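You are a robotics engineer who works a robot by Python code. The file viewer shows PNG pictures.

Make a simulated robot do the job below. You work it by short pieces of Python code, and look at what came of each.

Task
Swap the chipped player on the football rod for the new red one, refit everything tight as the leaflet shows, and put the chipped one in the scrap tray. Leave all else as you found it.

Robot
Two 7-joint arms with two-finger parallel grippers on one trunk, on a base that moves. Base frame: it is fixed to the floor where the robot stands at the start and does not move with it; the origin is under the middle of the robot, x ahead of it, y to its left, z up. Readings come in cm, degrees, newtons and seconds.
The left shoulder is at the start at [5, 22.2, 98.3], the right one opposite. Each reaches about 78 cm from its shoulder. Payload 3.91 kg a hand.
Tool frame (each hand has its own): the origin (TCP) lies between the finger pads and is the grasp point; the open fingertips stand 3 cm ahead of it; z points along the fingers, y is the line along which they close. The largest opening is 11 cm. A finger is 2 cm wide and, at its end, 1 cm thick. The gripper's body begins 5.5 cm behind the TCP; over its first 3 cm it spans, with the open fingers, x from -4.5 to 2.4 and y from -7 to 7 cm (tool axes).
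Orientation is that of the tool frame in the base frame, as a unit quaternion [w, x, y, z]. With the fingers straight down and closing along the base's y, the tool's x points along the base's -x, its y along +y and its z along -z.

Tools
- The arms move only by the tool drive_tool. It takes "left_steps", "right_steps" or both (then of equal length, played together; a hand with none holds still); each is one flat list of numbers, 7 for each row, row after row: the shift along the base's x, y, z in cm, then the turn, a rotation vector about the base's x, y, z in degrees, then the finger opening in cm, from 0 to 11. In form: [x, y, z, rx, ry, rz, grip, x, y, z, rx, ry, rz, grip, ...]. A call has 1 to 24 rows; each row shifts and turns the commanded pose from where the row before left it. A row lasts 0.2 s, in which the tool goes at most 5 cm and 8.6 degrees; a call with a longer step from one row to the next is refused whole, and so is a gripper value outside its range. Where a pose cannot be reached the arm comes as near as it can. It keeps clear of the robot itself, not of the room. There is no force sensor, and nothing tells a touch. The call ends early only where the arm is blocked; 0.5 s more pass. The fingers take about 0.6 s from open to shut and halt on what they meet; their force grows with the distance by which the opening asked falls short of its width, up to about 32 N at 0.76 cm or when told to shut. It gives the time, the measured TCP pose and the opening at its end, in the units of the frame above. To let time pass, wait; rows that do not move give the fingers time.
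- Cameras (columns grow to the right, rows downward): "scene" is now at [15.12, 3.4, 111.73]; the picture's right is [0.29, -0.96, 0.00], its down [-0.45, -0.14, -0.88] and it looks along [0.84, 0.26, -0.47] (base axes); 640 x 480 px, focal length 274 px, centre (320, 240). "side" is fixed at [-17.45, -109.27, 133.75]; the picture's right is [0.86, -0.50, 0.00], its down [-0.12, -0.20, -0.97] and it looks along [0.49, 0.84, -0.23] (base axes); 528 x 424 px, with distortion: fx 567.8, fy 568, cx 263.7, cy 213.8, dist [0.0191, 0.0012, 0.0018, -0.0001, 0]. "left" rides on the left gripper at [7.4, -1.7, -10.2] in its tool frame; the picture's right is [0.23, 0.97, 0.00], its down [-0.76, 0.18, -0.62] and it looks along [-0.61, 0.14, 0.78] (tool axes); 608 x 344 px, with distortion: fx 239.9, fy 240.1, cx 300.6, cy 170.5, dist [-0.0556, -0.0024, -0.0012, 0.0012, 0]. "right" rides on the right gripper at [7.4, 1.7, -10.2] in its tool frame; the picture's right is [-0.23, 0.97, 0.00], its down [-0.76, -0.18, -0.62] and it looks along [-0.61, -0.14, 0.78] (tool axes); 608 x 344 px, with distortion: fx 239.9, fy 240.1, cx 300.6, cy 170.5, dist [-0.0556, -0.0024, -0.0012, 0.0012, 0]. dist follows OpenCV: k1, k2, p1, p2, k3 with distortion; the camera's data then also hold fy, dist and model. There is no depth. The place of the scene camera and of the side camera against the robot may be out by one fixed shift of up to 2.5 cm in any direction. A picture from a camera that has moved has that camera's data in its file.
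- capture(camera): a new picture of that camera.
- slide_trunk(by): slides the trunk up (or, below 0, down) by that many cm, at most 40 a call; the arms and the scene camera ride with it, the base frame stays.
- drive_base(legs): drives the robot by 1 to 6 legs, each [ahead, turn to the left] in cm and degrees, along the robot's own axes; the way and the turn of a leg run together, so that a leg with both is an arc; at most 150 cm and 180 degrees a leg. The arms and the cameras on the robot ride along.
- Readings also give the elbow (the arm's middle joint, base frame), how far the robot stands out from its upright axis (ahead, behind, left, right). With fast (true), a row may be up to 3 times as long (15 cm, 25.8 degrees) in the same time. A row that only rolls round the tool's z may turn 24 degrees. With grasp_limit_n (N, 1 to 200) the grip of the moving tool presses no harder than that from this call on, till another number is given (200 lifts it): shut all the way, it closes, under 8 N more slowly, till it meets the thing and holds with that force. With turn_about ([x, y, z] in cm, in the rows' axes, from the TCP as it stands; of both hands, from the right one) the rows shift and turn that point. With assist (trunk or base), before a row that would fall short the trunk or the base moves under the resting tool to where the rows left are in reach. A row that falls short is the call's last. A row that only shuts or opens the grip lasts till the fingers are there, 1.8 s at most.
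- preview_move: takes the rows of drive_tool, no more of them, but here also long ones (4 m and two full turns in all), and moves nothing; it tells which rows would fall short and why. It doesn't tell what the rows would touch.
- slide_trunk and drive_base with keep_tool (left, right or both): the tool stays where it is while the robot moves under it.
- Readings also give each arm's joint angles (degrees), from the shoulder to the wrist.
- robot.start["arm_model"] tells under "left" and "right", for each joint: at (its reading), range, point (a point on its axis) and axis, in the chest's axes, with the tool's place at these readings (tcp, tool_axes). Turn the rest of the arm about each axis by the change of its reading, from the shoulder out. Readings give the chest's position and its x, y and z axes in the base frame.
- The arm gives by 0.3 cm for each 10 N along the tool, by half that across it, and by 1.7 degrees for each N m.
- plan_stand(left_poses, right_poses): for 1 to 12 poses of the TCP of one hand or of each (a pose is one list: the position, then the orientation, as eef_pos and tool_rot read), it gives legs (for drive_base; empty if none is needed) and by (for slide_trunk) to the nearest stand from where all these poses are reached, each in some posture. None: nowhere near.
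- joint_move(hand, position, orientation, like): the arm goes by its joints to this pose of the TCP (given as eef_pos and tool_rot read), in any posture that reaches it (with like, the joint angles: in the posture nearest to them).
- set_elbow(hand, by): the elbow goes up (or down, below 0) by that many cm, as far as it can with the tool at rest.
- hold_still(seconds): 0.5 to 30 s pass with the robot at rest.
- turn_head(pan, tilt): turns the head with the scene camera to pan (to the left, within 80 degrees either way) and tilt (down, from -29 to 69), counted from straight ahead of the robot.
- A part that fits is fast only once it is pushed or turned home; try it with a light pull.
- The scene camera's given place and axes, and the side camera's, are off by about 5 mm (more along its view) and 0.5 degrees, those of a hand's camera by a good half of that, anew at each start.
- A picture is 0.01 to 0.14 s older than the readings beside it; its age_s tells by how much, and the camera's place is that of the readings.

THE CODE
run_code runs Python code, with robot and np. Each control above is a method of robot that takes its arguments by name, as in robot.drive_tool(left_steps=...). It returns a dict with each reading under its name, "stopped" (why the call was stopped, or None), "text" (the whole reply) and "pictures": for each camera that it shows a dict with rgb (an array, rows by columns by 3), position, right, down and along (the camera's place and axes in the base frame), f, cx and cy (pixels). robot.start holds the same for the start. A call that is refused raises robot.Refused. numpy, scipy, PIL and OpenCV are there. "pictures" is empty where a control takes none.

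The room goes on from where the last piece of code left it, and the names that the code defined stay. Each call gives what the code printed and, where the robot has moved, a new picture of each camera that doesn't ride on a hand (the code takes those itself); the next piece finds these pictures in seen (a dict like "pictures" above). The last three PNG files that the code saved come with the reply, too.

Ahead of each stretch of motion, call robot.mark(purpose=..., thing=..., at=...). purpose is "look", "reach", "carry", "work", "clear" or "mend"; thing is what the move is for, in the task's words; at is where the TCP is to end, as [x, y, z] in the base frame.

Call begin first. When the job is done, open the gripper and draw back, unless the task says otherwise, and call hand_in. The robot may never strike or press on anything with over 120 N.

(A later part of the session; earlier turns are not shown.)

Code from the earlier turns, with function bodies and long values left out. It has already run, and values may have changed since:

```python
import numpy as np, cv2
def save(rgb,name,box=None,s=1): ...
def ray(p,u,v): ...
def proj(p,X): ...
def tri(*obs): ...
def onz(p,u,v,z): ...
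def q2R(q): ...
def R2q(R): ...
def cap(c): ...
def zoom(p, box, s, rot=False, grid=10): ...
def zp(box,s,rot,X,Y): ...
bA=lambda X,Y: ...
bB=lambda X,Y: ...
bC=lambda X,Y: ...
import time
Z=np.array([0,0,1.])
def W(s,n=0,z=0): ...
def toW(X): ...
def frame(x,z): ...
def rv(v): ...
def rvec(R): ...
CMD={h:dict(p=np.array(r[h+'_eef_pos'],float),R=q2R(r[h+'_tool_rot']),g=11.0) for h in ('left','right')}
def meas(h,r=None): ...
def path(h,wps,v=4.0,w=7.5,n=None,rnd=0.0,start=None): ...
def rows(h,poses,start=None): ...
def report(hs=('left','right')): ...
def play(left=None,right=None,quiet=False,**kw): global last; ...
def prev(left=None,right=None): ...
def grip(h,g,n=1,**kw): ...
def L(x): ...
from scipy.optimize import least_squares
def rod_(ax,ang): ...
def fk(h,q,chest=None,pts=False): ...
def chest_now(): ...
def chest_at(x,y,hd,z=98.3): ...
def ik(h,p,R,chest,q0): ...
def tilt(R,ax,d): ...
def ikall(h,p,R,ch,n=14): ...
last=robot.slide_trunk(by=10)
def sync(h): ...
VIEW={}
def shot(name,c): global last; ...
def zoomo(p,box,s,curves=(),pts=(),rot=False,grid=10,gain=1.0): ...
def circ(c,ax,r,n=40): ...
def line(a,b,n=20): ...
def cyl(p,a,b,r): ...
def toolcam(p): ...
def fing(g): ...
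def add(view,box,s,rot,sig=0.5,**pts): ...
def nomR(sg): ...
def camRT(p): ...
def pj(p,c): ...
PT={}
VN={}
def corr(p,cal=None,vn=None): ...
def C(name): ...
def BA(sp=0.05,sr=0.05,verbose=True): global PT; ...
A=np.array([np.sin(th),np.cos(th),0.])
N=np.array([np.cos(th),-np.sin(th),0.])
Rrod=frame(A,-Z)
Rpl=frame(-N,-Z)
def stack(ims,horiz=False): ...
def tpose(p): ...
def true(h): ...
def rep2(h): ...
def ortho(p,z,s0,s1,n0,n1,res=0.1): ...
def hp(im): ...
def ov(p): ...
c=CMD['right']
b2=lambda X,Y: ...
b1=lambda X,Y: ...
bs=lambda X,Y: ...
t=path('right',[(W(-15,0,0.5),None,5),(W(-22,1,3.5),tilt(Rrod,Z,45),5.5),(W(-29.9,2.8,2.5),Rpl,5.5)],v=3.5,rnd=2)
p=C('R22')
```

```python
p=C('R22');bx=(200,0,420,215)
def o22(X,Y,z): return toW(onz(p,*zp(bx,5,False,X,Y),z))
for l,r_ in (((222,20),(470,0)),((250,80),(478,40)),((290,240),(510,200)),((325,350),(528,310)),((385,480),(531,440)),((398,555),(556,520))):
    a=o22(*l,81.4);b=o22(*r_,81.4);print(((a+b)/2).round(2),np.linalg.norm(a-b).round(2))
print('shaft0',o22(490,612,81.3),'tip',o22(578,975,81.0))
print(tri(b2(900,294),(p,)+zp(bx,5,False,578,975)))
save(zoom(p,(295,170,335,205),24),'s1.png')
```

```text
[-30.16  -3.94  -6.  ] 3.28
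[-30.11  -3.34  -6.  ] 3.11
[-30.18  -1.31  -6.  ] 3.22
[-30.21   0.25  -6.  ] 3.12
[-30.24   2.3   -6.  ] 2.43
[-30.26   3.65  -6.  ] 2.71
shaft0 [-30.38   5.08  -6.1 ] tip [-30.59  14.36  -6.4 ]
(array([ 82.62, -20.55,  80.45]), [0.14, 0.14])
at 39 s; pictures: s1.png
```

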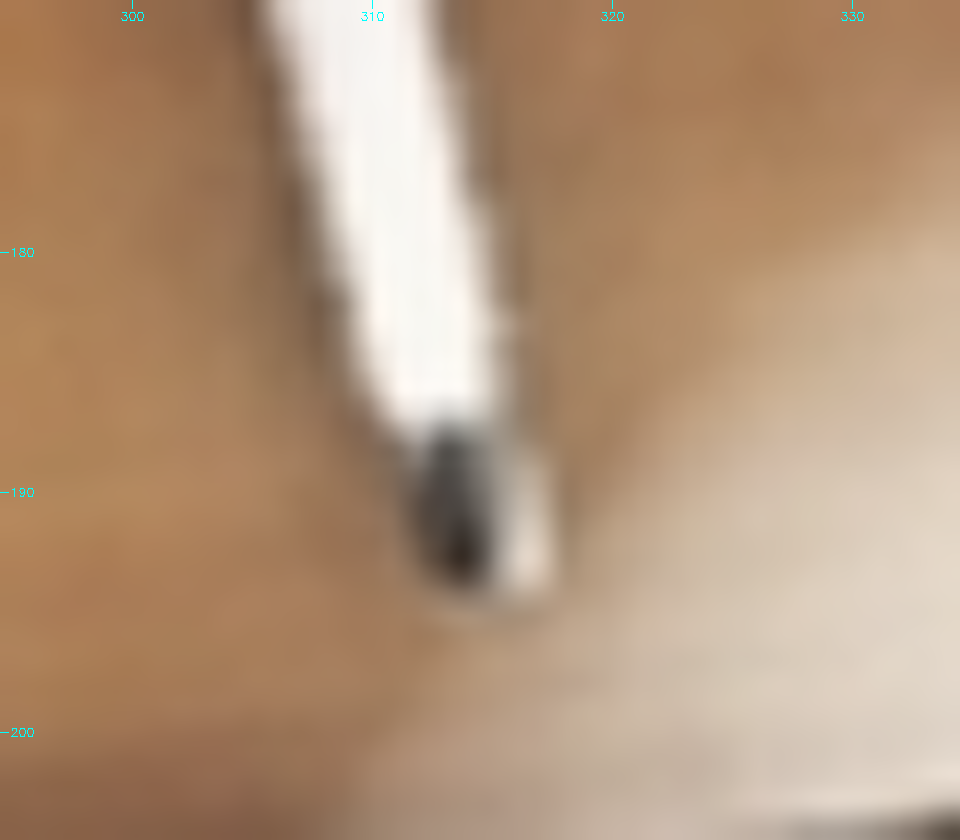

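```python
Rdrv=tilt(Rpl,Z,-1.4);Pdrv=W(-30.16,2.6,-4.15)
play(right=path('right',[(Pdrv,Rdrv,4.6)],v=2.5));shot('R23','right')
grip('right',0);rep2('right');shot('R24','right')
save(stack([VIEW[k]['rgb'][:230,150:450] for k in ('R23','R24')],True),'s1.png',s=2.6)
```

```text
t 40.7
right pos [ 70.55 -18.74  83.24] rod [-30.18   2.52  -4.16] err(s,n,z) [-0.02 -0.08 -0.01] rot err [ 0.35  0.09 -0.  ] grip 4.64 q [106.1, 78.9, -120.5, 115.0, -93.2, 75.2, -133.0] elb [47.98, -34.91, 109.34]
t 41.2
right pos [ 70.56 -18.74  83.23] rod [-30.18   2.53  -4.17] err(s,n,z) [-0.02 -0.07 -0.02] rot err [ 0.35  0.09 -0.  ] grip 2.66 q [106.1, 78.9, -120.5, 115.0, -93.2, 75.2, -133.0] elb [47.98, -34.91, 109.34]
right true rod [-30.31   2.61  -4.22] err [-0.15  0.01 -0.07] rot err (A,N,Z) [ 0.09  0.21 -0.03] grip 2.66
at 41 s; pictures: scene, side, s1.png
```

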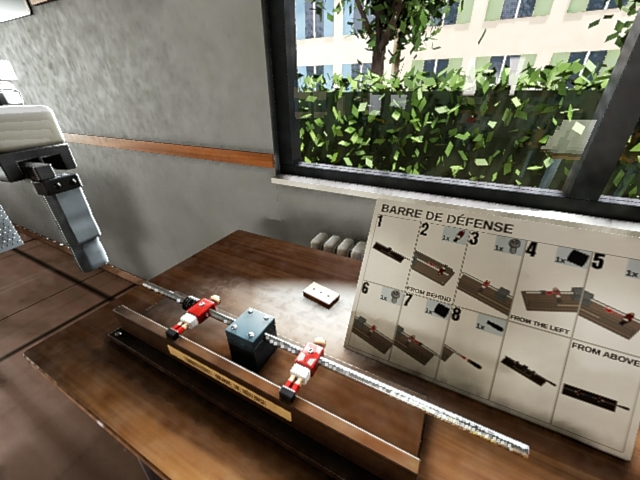

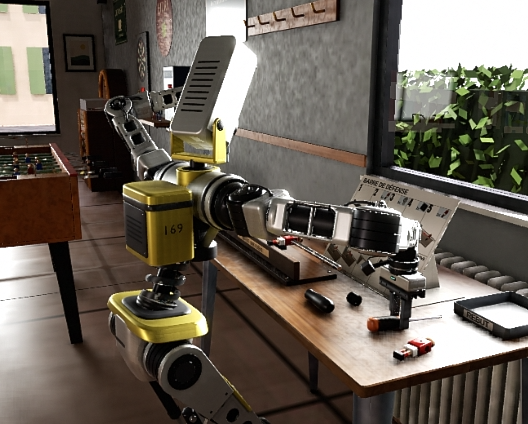

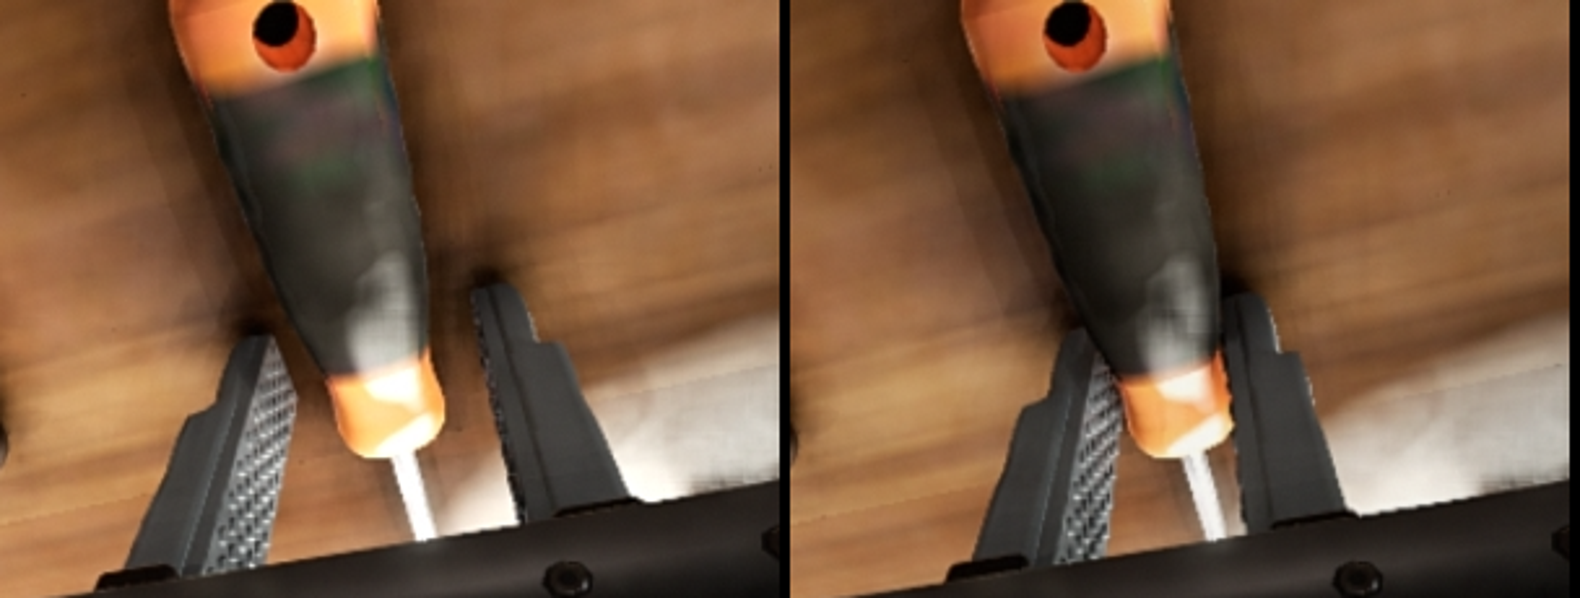

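```python
Rh=frame(Z,A);Ph=W(19.2,0,16.8)
def mid(Ra,Rb,f): return rv(rvec(Rb@Ra.T)*f)@Ra
t=path('right',[(W(-30,1,4),Rdrv,0),(W(-17,-3,14),mid(Rdrv,Rh,0.45),0),(W(5,-2,17.5),mid(Rdrv,Rh,0.88),0),(Ph,Rh,0)],v=4,rnd=3)
tipR=np.array([-11.8,0,2.3])
def leaf_d(X):
    w=toW(X);return round(float(((9.7+(w[2]+7.4)*0.577)-w[1])*0.866),1)
for p_,R_,g in t[::2]: print(toW(p_),toW(p_+R_@tipR),leaf_d(p_+R_@tipR))
print(len(t));prev(right=t[:24])
ch=chest_now()
print(ik('left',W(21.1,0,31),Rpl,ch,np.array([138,31,-122,96,129,-84,42])))
print(ik('left',W(21.1,0,19),Rpl,ch,np.array([138,31,-122,96,129,-84,42])))
print(ik('right',Ph,Rh,ch,np.array([96,43,-108,131,-20,24,-80])))
```

```text
[-30.13   2.34  -2.81] [-30.42  14.13  -5.11] -2.7
[-29.67   1.07   3.38] [-29.95  12.86   1.08] 1.5
[-26.52  -0.07   6.67] [-28.    11.14   2.59] 3.7
[-22.99  -1.16   9.39] [-25.28   9.04   3.45] 6.0
[-19.45  -2.25  12.11] [-22.11   6.59   4.41] 8.6
[-15.05  -2.9   14.29] [-17.61   4.31   5.02] 10.9
[-8.81 -2.63 15.3 ] [-10.81   2.79   4.76] 12.1
[-2.55 -2.34 16.3 ] [-3.56  1.25  4.87] 13.4
[ 3.76 -2.03 17.26] [ 4.1  -0.2   5.38] 15.0
[11.12 -1.14 17.2 ] [12.46 -0.32  5.28] 15.0
[17.85 -0.19 16.87] [19.99 -0.06  5.04] 14.7
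22
every row is in reach
(array([ 148.,   24., -123.,   79.,  140.,  -99.,   32.]), 0.0, 16.0, array([ 51.,  49., 132.]))
(array([ 138.,   32., -122.,   97.,  128.,  -84.,   42.]), 0.0, 25.0, array([ 54.,  53., 127.]))
(array([ 81.,  27., -89., 107., -19.,  -0., -79.]), 0.0, 37.0, array([ 67., -17., 105.]))
at 41 s; pictures: scene, side
```

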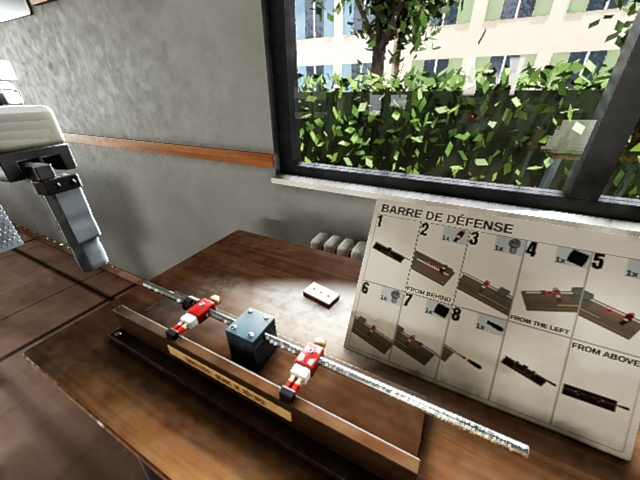

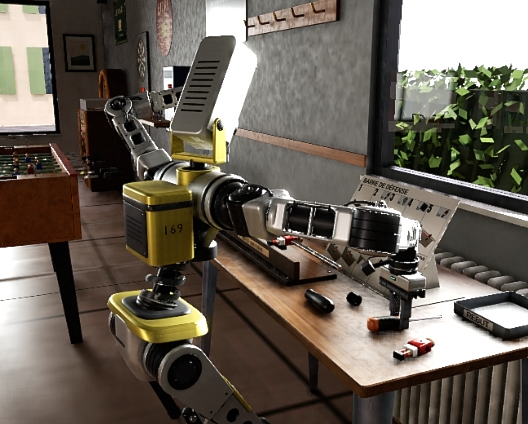

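```python
robot.mark(purpose="carry",thing="screwdriver (stand it upright over the screw)",at=L(Ph))
play(right=t);rep2('right')
for k,c in (('R25','right'),('S25','scene'),('L25','left'),('D25','side')): shot(k,c)
save(np.rot90(VIEW['R25']['rgb'],0),'s1.png',s=2.5);save(np.rot90(VIEW['L25']['rgb'],2),'s2.png',s=2.5)
```

```text
t 46.0
right pos [ 73.71  30.54 104.21] rod [19.13 -0.03 16.81] err(s,n,z) [-0.07 -0.03  0.01] rot err [-0.04  0.29 -0.09] grip 2.65 q [82.3, 27.1, -88.7, 107.6, -7.2, -0.5, -89.7] elb [66.26, -16.83, 104.3]
right true rod [19.16 -0.06 16.91] err [-0.04 -0.06  0.11] rot err (A,N,Z) [ 0.31 -0.09 -0.09] grip 2.65
at 46 s; pictures: scene, side, s1.png, s2.png
```

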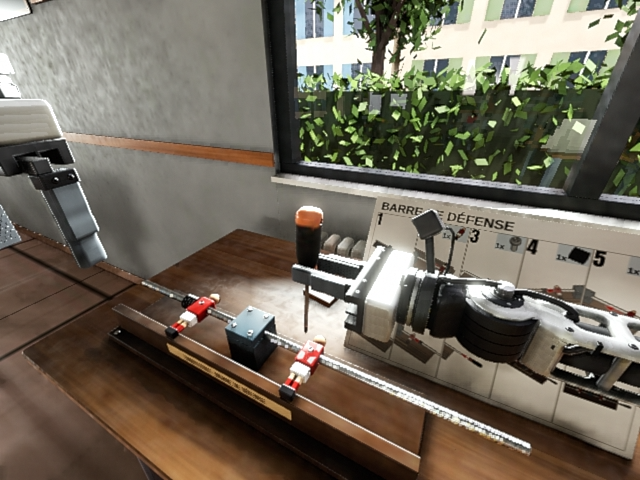

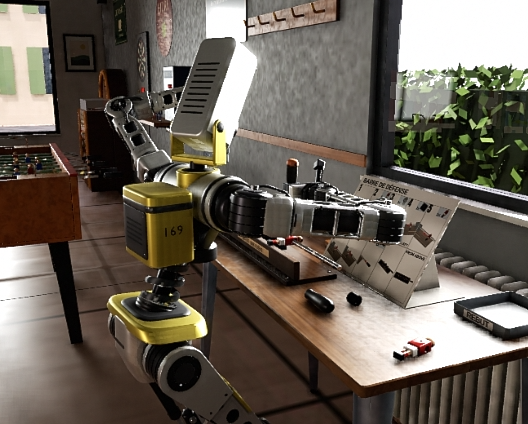

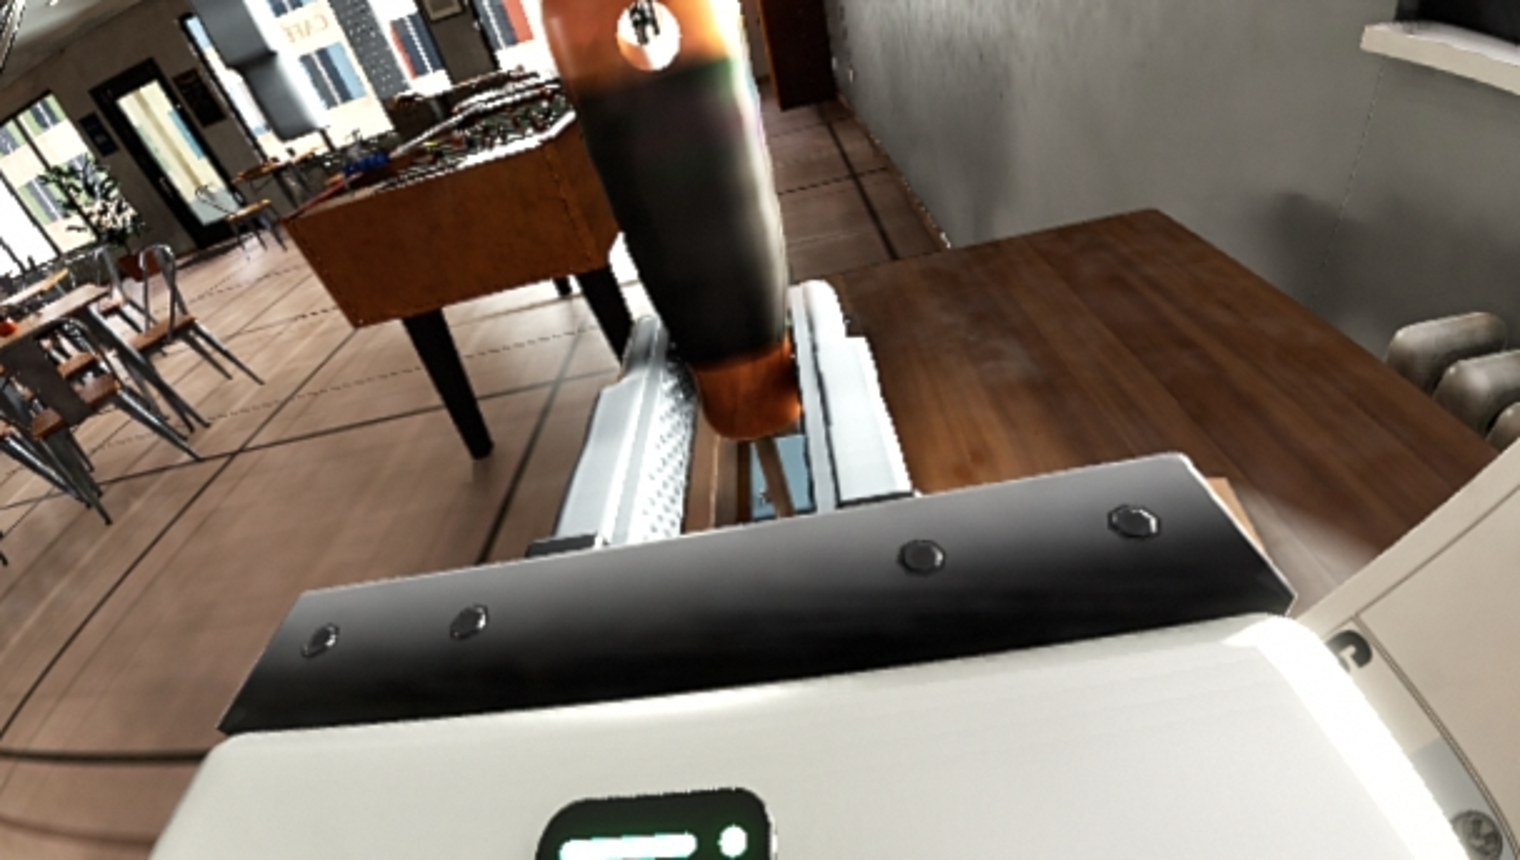

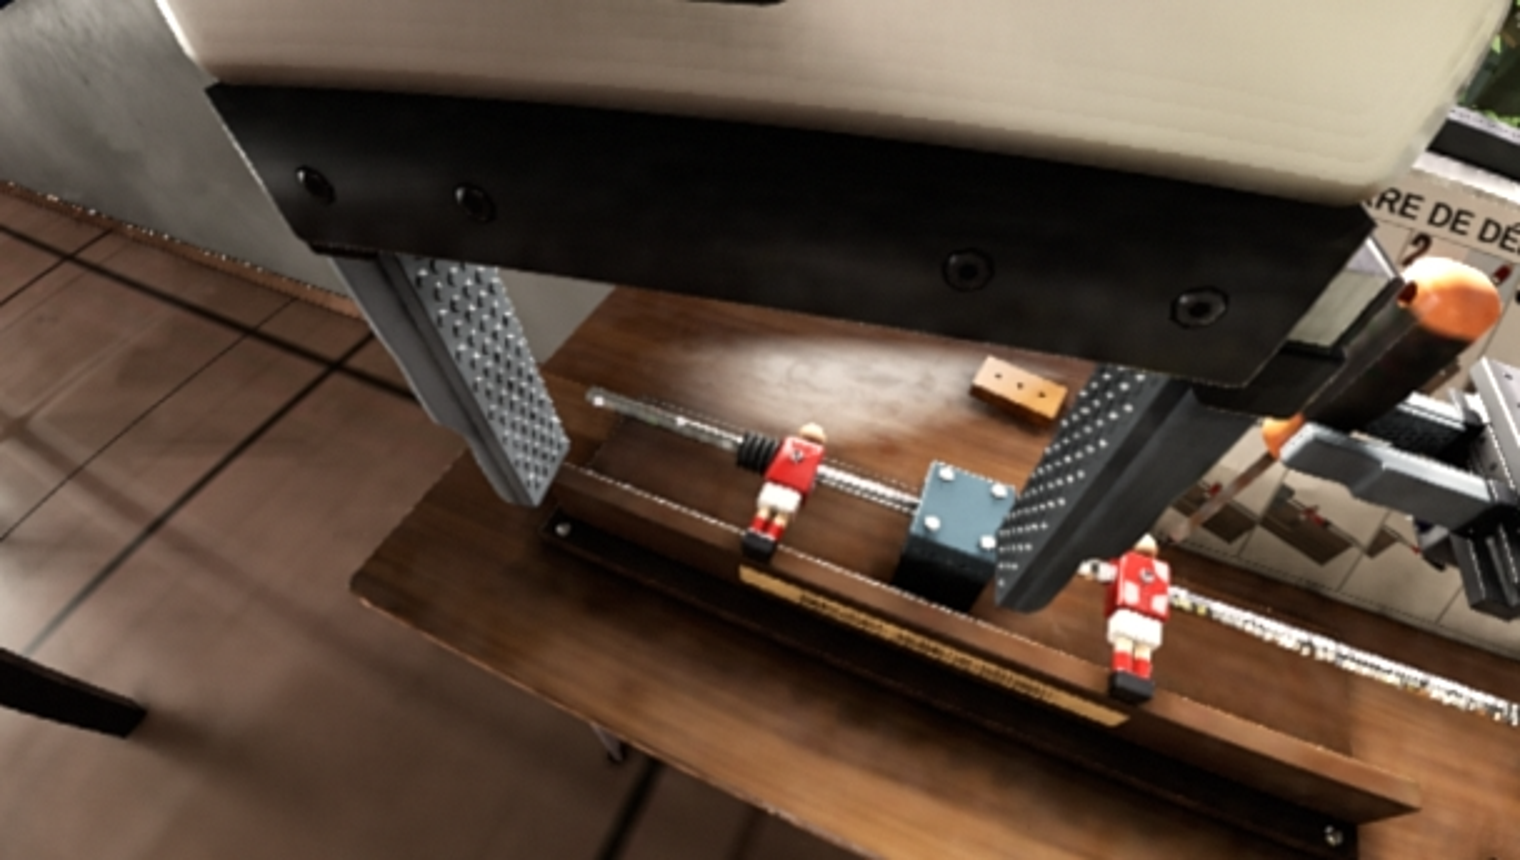

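```python
def dov(p,c,ax): 
    ax=ax/np.linalg.norm(ax)
    return [line(c-11.8*ax,c+8.2*ax)]+[circ(c+d*ax,ax,r) for d,r in ((6.7,1.62),(3.5,1.6),(-1,1.35))]
c0=W(21.0,0,16.8)
fix=[PT[k] for k in ('bBL','bBR','bFL','bFR','screw','screwL','railB','h1','h2','h3')]
p=C('S25');a=zoomo(p,(225,195,345,365),6,dov(p,c0,Z),fix,gain=1.3)
p=C('L25');b=zoomo(p,(0,95,170,255),6,dov(p,c0,Z),fix,rot=True,gain=1.3)
save(stack([a,b],True),'s1.png')
p=C('R25');save(zoomo(p,(200,0,380,215),5,dov(p,c0,Z),fix,gain=1.6),'s2.png')
```

```text
at 46 s; pictures: s1.png, s2.png
```

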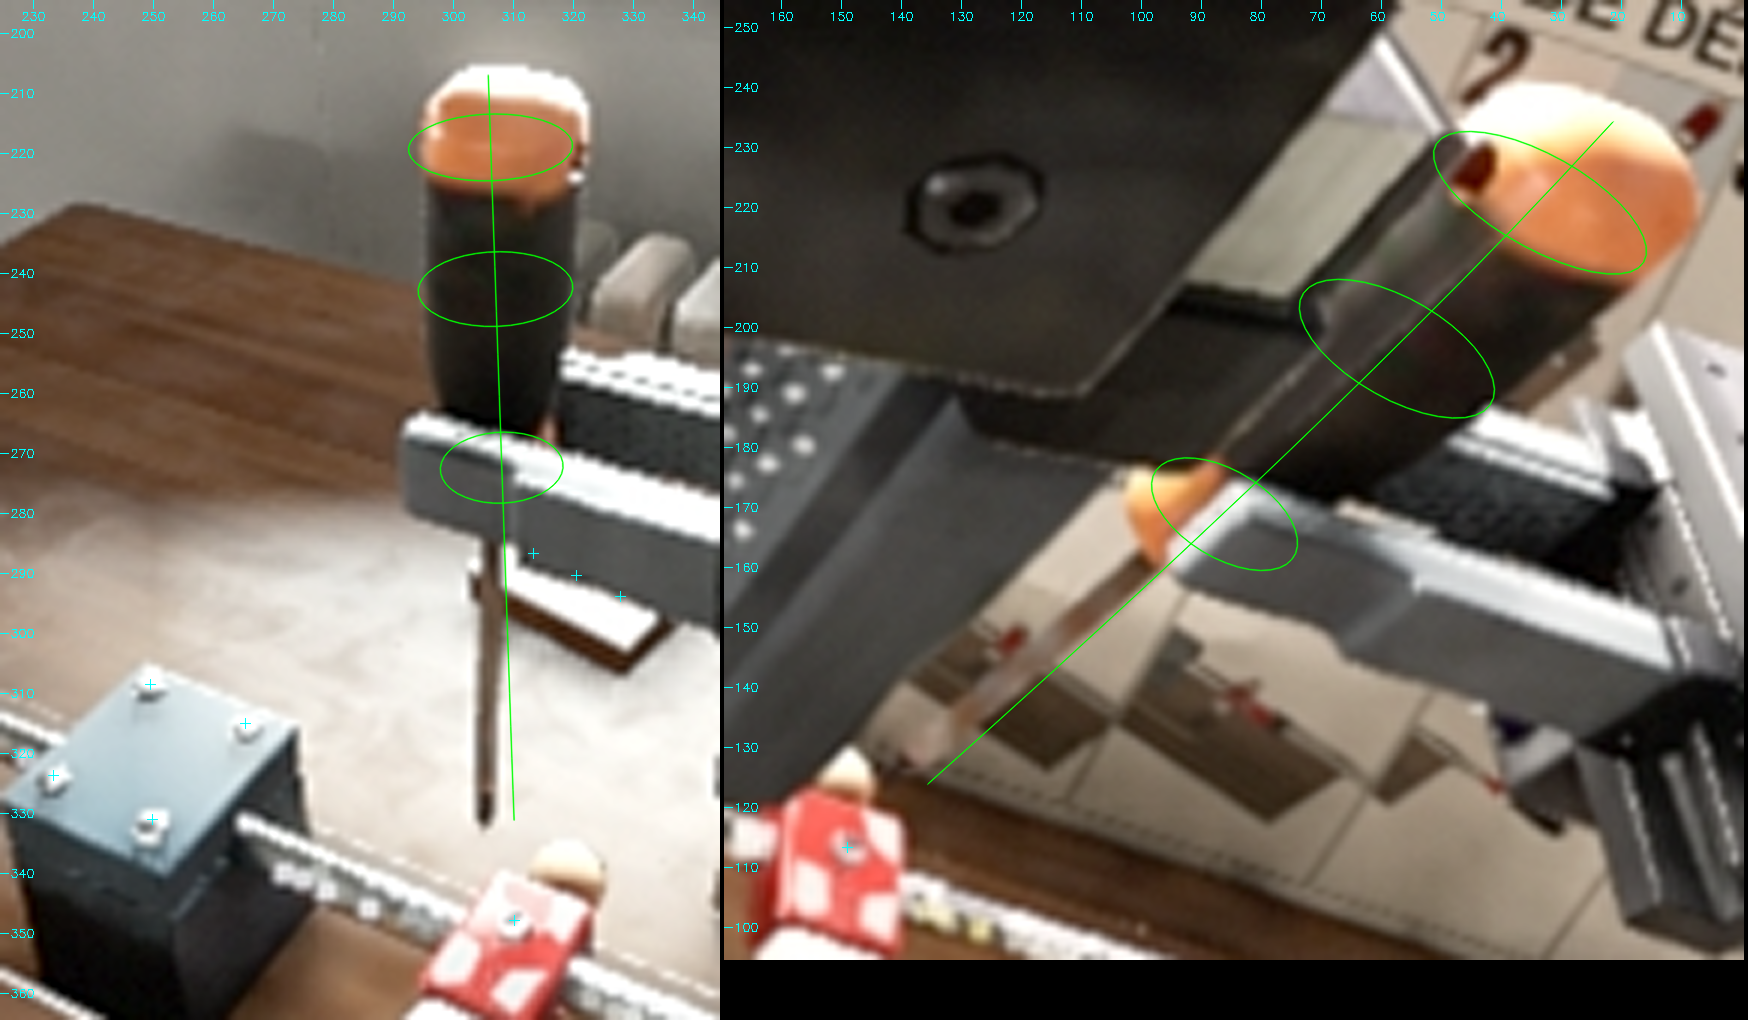

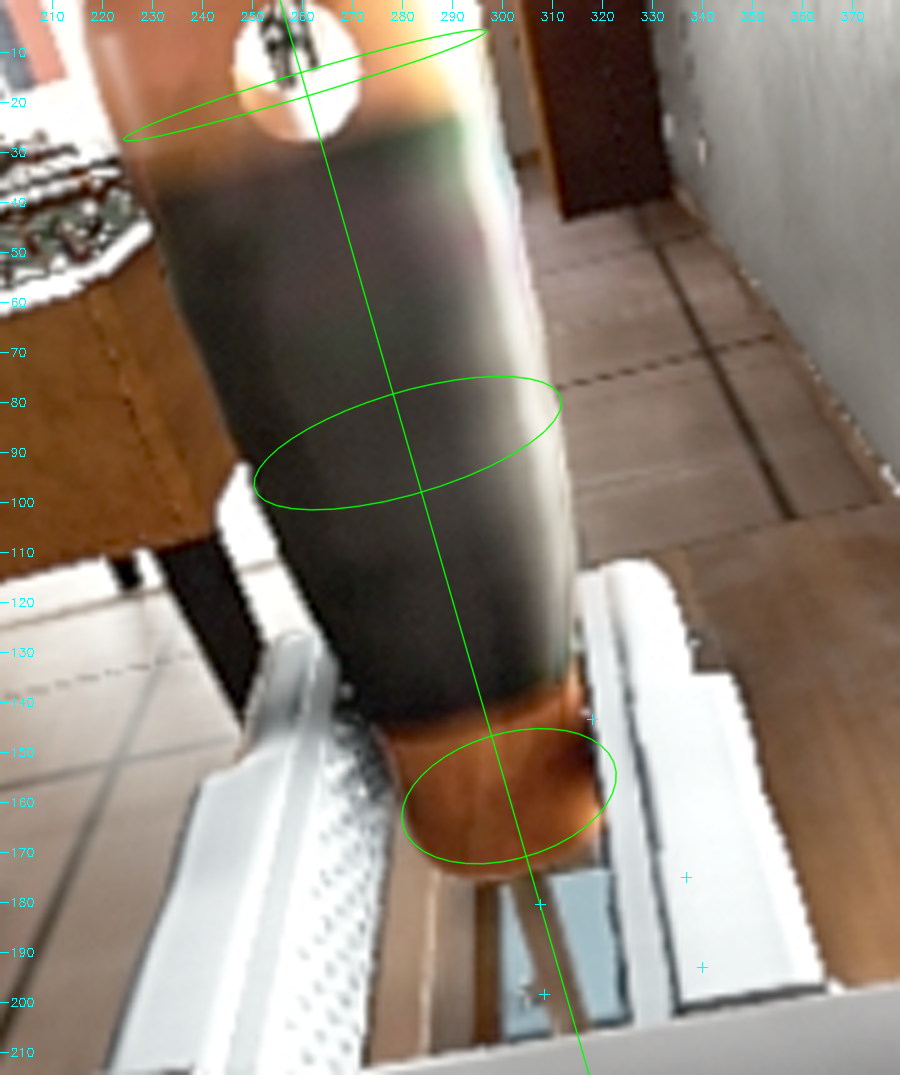

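```python
def reg(name,**pts):
    "register a picture's camera by a small turn+shift using known points {key:(u,v)}"
    p=VIEW[name];ks=list(pts);X=np.array([PT[k] for k in ks]);uv=np.array([pts[k] for k in ks])
    def f(x):
        t,R=corr(p,vn=x);return np.concatenate([((pj(p,(X-t)@R)-uv)/0.4).ravel(),x/np.array([.1]*3+[.12]*3)])
    s=least_squares(f,np.zeros(6));VN[name]=s.x;print(name,s.x.round(2),np.abs(s.fun[:-6]).max().round(1))
zs=lambda X,Y:zp((225,195,345,365),6,False,X,Y)
zl=lambda X,Y:zp((0,95,170,255),6,True,X-724,Y)
reg('S25',bBL=zs(149,689),bBR=zs(246,727),bFL=zs(54,780),bFR=zs(150,824),screw=zs(513,922))
def fitaxis(obs,c0,ax0):
    # obs: list of (camera dict, u, v) of points on the axis' image; axis parametrised at two heights
    def un(x): return c0+x[0]*A+x[1]*N, (ax0+x[2]*A+x[3]*N)/np.linalg.norm(ax0+x[2]*A+x[3]*N)
    def f(x):
        c,ax=un(x);r=[]
        for p,u,v in obs:
            o,d=ray(p,u,v);n_=np.cross(d,ax);n_/=np.linalg.norm(n_);r.append((c-o)@n_/np.linalg.norm(c-o)*p['f'])
        return r
    s=least_squares(f,np.zeros(4));print('res px',np.round(s.fun,1));return un(s.x)
zr=lambda X,Y:zp((200,0,380,215),5,False,X,Y)
obs=[(C('S25'),)+zs(505,140),(C('S25'),)+zs(502,280),(C('S25'),)+zs(489,620),(C('S25'),)+zs(485,815),
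(C('L25'),)+zl(1585,180),(C('L25'),)+zl(1085,615),(C('L25'),)+zl(960,725),
(C('R25'),)+zr(297,60),(C('R25'),)+zr(385,390),(C('R25'),)+zr(490,790),(C('R25'),)+zr(527,885),(C('R25'),)+zr(572,1025)]
c1,ax1=fitaxis(obs,c0,Z);print(toW(c1),np.array([A,N,Z])@ax1)
p=C('S25');a=zoomo(p,(225,195,345,365),6,dov(p,c1,ax1),fix,gain=1.3)
p=C('L25');b=zoomo(p,(0,95,170,255),6,dov(p,c1,ax1),fix,rot=True,gain=1.3)
save(stack([a,b],True),'s1.png')
```

```text
S25 [ 0.01 -0.02  0.04  0.05 -0.04 -0.04] 1.0
res px [-0.1 -0.4 -0.1 -0.6  0.3  1.1  0.4 -0.8  0.1  2.1  0.2 -0.9]
[21.06 -0.08 16.8 ] [-0.05951494  0.01232429  0.99815133]
at 46 s; pictures: s1.png
```

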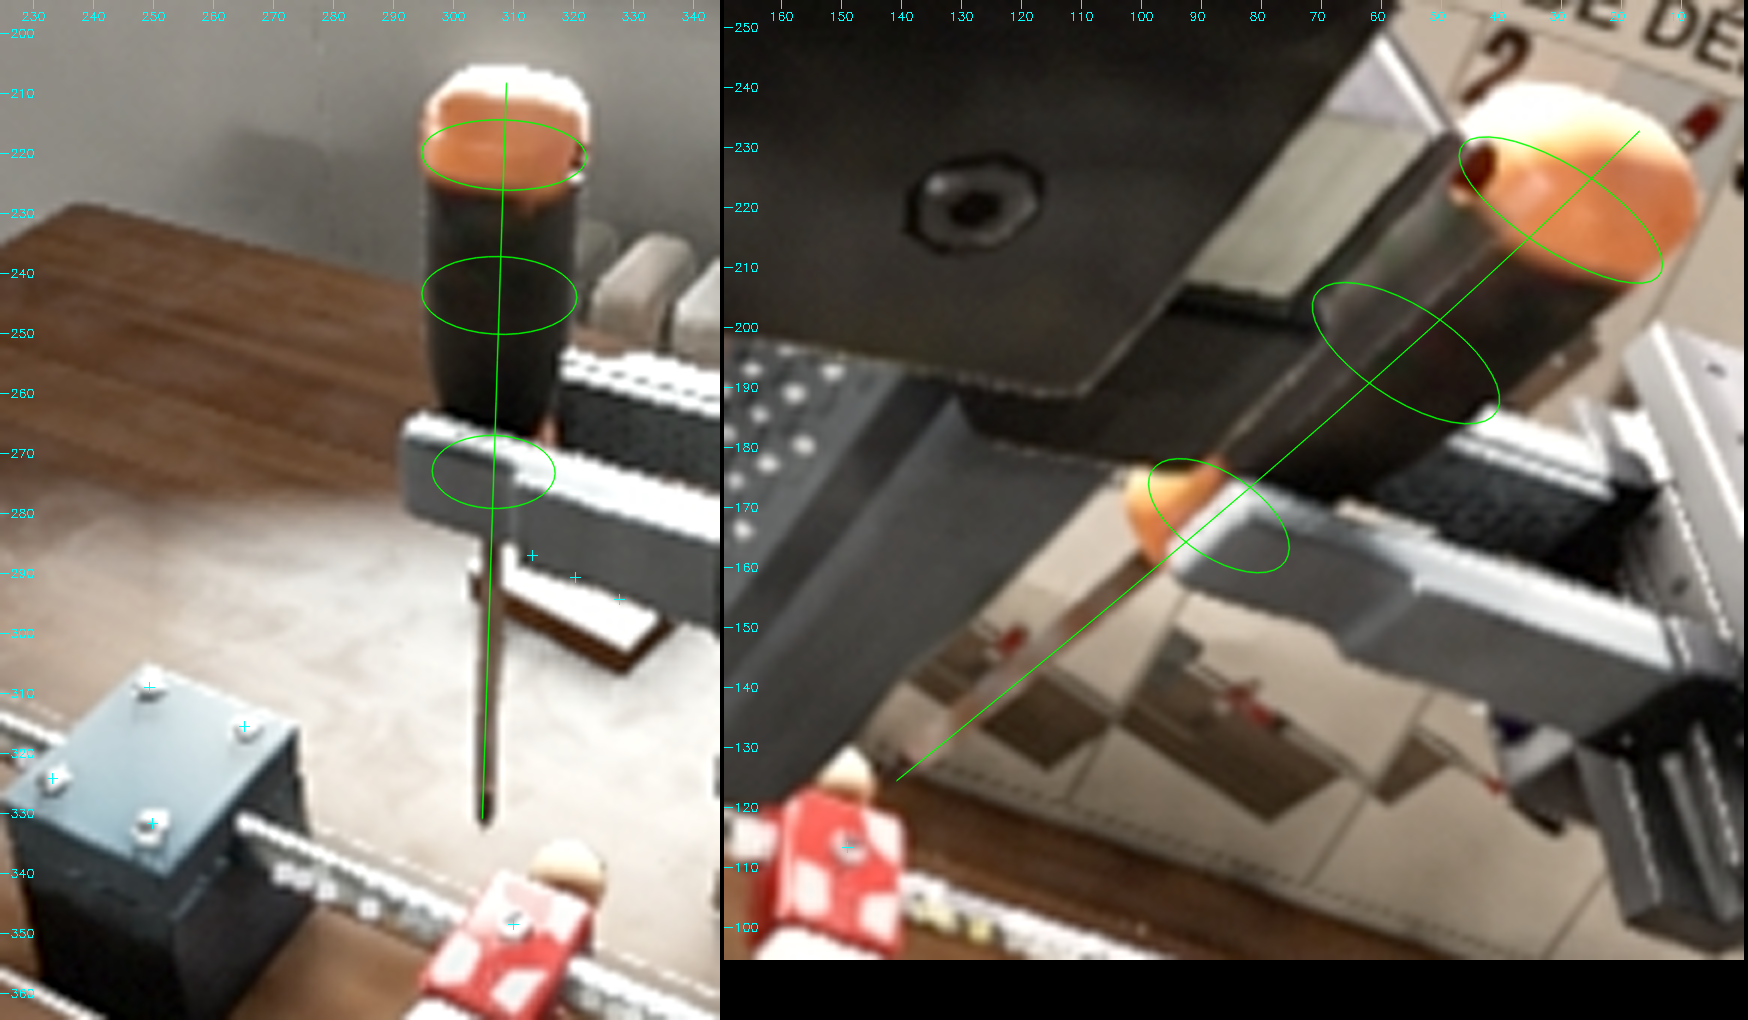

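```python
RL=frame(-N,-ax1)
ql=np.array(last['left_joint angles']);ch=chest_now()
for tgt in (W(32,-6,33),W(28,-3,33),c1+13.5*ax1):
    q1=ik('left',tgt,RL,ch,np.array([148,24,-123,79,140,-99,32]));print(q1)
    for f in np.linspace(0,1,9):
        p_,R_,PP=fk('left',ql+(q1[0]-ql)*f,ch,True);print('  ',toW(p_),R_[:,2].round(2),PP[3].round(0))
```

```text
(array([ 155.,   40., -125.,   85.,  131., -110.,   25.]), 0.0, 5.0, array([ 46.,  56., 129.]))
   [ 39.87 -17.46  26.28] [ 0.  0. -1.] [ 32.  62. 125.]
   [ 43.27 -18.88  24.53] [ 0.08 -0.23 -0.97] [ 30.  65. 119.]
   [ 44.13 -17.95  21.98] [ 0.11 -0.43 -0.9 ] [ 31.  67. 113.]
   [ 42.64 -15.01  20.26] [ 0.07 -0.56 -0.82] [ 35.  67. 110.]
   [ 39.47 -11.33  20.17] [-0.02 -0.61 -0.8 ] [ 40.  67. 109.]
   [35.7  -8.14 21.63] [-0.1  -0.55 -0.83] [ 45.  66. 111.]
   [32.58 -6.07 24.17] [-0.13 -0.39 -0.91] [ 49.  63. 116.]
   [31.19 -5.23 27.71] [-0.1  -0.17 -0.98] [ 49.  60. 123.]
   [31.96 -5.94 32.72] [-0.01  0.08 -1.  ] [ 46.  56. 129.]
(array([ 152.,   32., -125.,   79.,  135., -107.,   27.]), 0.0, 8.0, array([ 48.,  53., 131.]))
   [ 39.87 -17.46  26.28] [ 0.  0. -1.] [ 32.  62. 125.]
   [ 43.25 -18.48  24.36] [ 0.08 -0.26 -0.96] [ 30.  65. 119.]
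   [ 43.91 -17.01  21.7 ] [ 0.11 -0.48 -0.87] [ 32.  67. 113.]
   [ 41.97 -13.5   20.01] [ 0.06 -0.62 -0.78] [ 36.  67. 109.]
   [38.11 -9.37 20.08] [-0.05 -0.66 -0.75] [ 42.  67. 108.]
   [33.52 -5.93 21.69] [-0.14 -0.6  -0.79] [ 48.  65. 111.]
   [29.64 -3.71 24.27] [-0.18 -0.44 -0.88] [ 51.  62. 117.]
   [27.68 -2.65 27.8 ] [-0.13 -0.21 -0.97] [ 52.  58. 124.]
   [28.11 -2.94 33.02] [-0.01  0.06 -1.  ] [ 48.  53. 131.]
(array([ 148.,   21., -124.,   78.,  139., -100.,   33.]), 0.0, 15.0, array([ 51.,  48., 132.]))
   [ 39.87 -17.46  26.28] [ 0.  0. -1.] [ 32.  62. 125.]
   [ 42.91 -17.93  23.97] [ 0.09 -0.29 -0.95] [ 31.  65. 118.]
   [ 42.9  -15.7   21.15] [ 0.11 -0.53 -0.84] [ 33.  67. 112.]
   [ 39.91 -11.54  19.58] [ 0.04 -0.68 -0.73] [ 38.  67. 108.]
   [34.68 -7.11 19.88] [-0.09 -0.72 -0.69] [ 45.  66. 108.]
   [28.58 -3.79 21.49] [-0.2  -0.64 -0.74] [ 51.  63. 111.]
   [23.33 -1.83 23.54] [-0.24 -0.46 -0.85] [ 55.  59. 117.]
   [20.39 -0.67 26.07] [-0.17 -0.21 -0.96] [ 55.  54. 125.]
   [20.37 -0.06 30.3 ] [-0.01  0.08 -1.  ] [ 51.  48. 132.]
at 46 s; pictures: none, as the robot has not moved
```

```python
tg=W(38,-2,30);Rt=frame(-N,-Z+0.08*N)
q1=ik('left',tg,Rt,ch,np.array([148,24,-123,79,140,-99,32]));print(q1)
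for f in np.linspace(0,1,9):
    p_,R_,PP=fk('left',ql+(q1[0]-ql)*f,ch,True);print('  ',toW(p_),R_[:,2].round(2),PP[3].round(0))
PL=c1+5.6*ax1
robot.mark(purpose="reach",thing="screwdriver (left hand takes its butt)",at=L(PL))
last=robot.joint_move(hand='left',position=L(tg),orientation=R2q(Rt),like=[float(x) for x in q1[0]])
print(last['text'])
CMD['left']=dict(p=tg.copy(),R=Rt.copy(),g=11.0);report(['left']);rep2('left')
shot('L26','left');save(np.rot90(VIEW['L26']['rgb'],2),'s2.png',s=2.5)
```

```text
(array([ 149.,   46., -125.,   79.,  124., -104.,   16.]), 0.0, 11.0, array([ 47.,  59., 126.]))
   [ 39.87 -17.46  26.28] [ 0.  0. -1.] [ 32.  62. 125.]
   [ 43.88 -18.6   24.61] [ 0.09 -0.21 -0.97] [ 30.  65. 119.]
   [ 45.61 -17.65  21.86] [ 0.14 -0.4  -0.91] [ 31.  66. 114.]
   [ 45.07 -14.66  19.53] [ 0.13 -0.53 -0.84] [ 34.  67. 110.]
   [ 42.79 -10.61  18.61] [ 0.07 -0.59 -0.8 ] [ 39.  67. 109.]
   [39.77 -6.7  19.31] [ 0.   -0.56 -0.83] [ 44.  66. 110.]
   [37.27 -3.69 21.41] [-0.03 -0.45 -0.89] [ 47.  65. 114.]
   [36.42 -1.95 24.89] [ 0.   -0.26 -0.97] [ 49.  62. 120.]
   [37.78 -1.93 30.2 ] [ 0.08 -0.01 -1.  ] [ 47.  59. 126.]
time_s: 51.1
left_eef_pos: [74.03, 49.66, 117.42]
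left_tool_rot: [0.039, 0.057, 0.998, -0.003]
left_grip_width: 10.98
left_joint angles: [149.0, 46.4, -125.3, 79.6, 123.7, -103.8, 16.1]
left_elbow: [47.06, 59.13, 126.31]
right_eef_pos: [73.69, 30.5, 104.2]
right_tool_rot: [-0.471, 0.529, 0.47, 0.526]
right_grip_width: 2.65
right_joint angles: [82.1, 27.1, -88.7, 107.6, -7.8, -0.4, -89.5]
right_elbow: [66.66, -16.8, 104.49]
trunk travel left (down, up): [-32.5, 15.7]
robot x, y, heading: [32.59, 15.64, 3.5]
stands out: [47.8, 29.3, 49.8, 39.5]
chest position: [32.37, 15.33, 108.24]
chest axes: [[0.9983, 0.059, 0.0], [-0.059, 0.9983, 0.0], [0.0, 0.0, 1.0]]
head pan, tilt: [17.0, 28.3]
left pos [ 74.03  49.66 117.42] rod [38.16 -1.91 30.02] err(s,n,z) [0.16 0.09 0.02] rot err [-0.08  0.1   0.08] grip 10.98 q [149.0, 46.4, -125.3, 79.6, 123.7, -103.8, 16.1] elb [47.06, 59.13, 126.31]
left true rod [38.24 -2.03 30.11] err [ 0.24 -0.03  0.11] rot err (A,N,Z) [ 0.03 -0.1   0.01] grip 10.98
at 51 s; pictures: scene, side, s2.png
```

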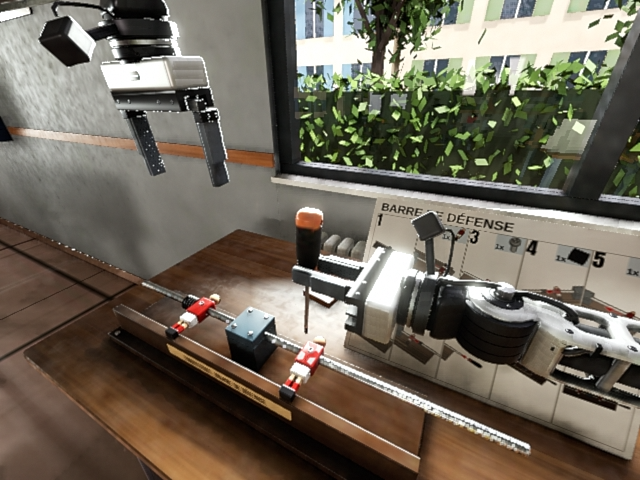

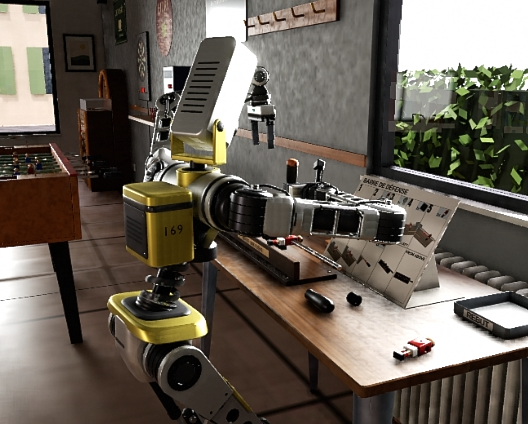

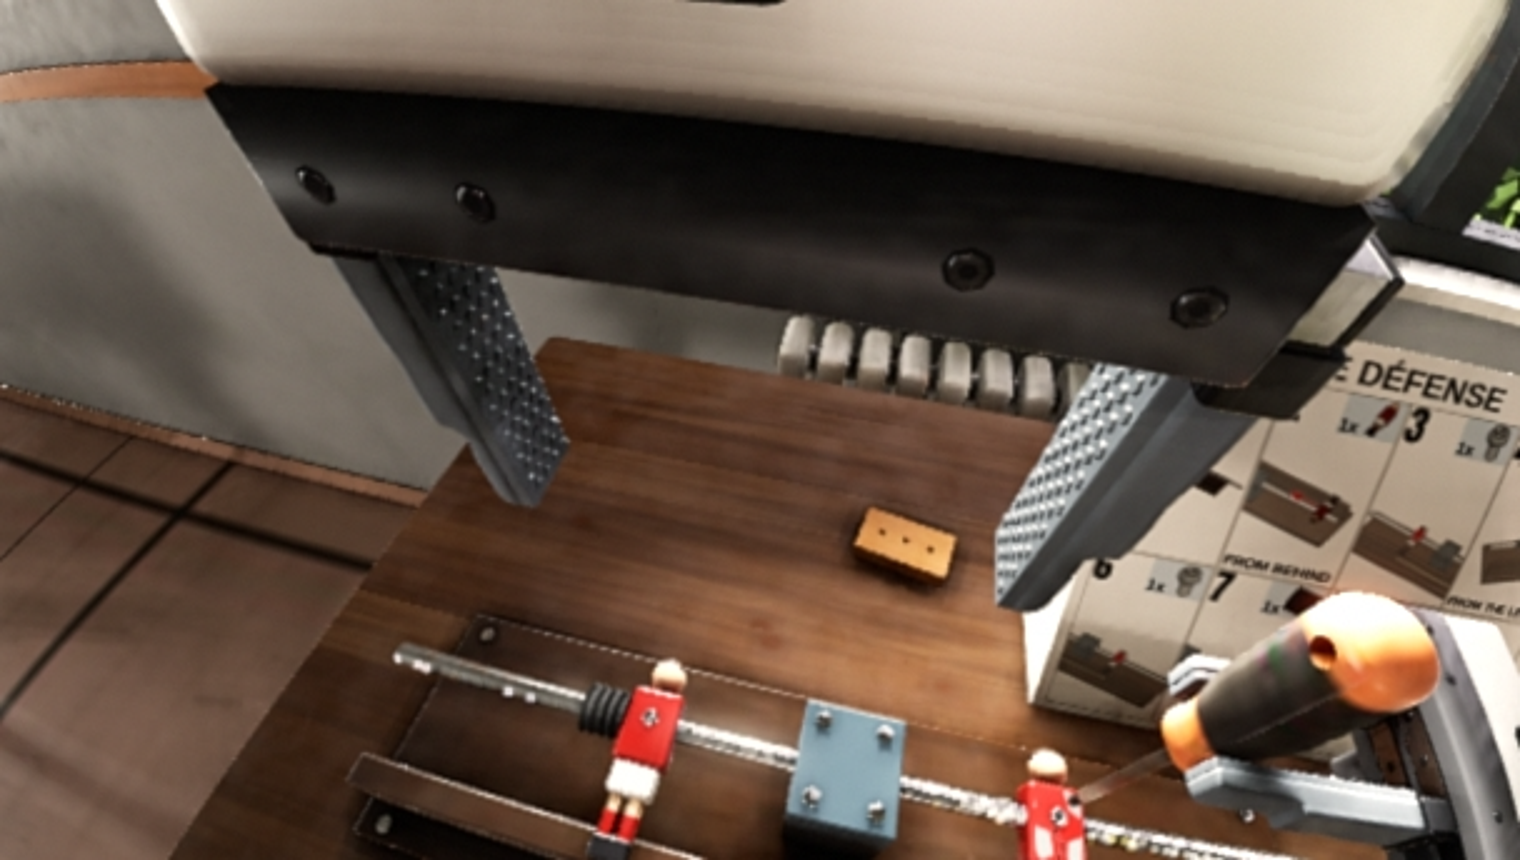

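```python
t=path('left',[(c1+13.2*ax1,RL,5.5),(PL,RL,5.0)],v=3.2,rnd=1.2)
prev(left=t)
play(left=t);rep2('left')
for k,c in (('L27','left'),('S27','scene'),('R27','right')): shot(k,c)
def tov(h,name):
    p_,R_=tpose(VIEW[name]);return [line(p_-3*R_[:,2],p_+17.7*R_[:,2])]
p=C('L27');a=zoomo(p,(200,20,400,230),4.5,tov('left','L27'),fix,rot=True,gain=1.3)
p=C('S27');b=zoomo(p,(250,150,370,365),4.5,tov('left','L27'),fix,gain=1.3)
save(stack([a,b],True),'s1.png')
p=C('R27');save(zoomo(p,(170,0,380,215),4.5,tov('left','L27'),gain=1.6),'s2.png')
```

```text
every row is in reach
t 53.8
left pos [ 73.72  32.21 109.84] rod [20.79 -0.21 22.44] err(s,n,z) [ 0.07 -0.2   0.05] rot err [-0.02 -0.16  0.06] grip 5.02 q [141.3, 27.4, -122.1, 91.9, 131.5, -89.9, 40.3] elb [53.05, 51.1, 128.72]
left true rod [20.91 -0.18 22.52] err [ 0.19 -0.17  0.13] rot err (A,N,Z) [-0.13  0.11  0.05] grip 5.02
at 54 s; pictures: scene, side, s1.png, s2.png
```

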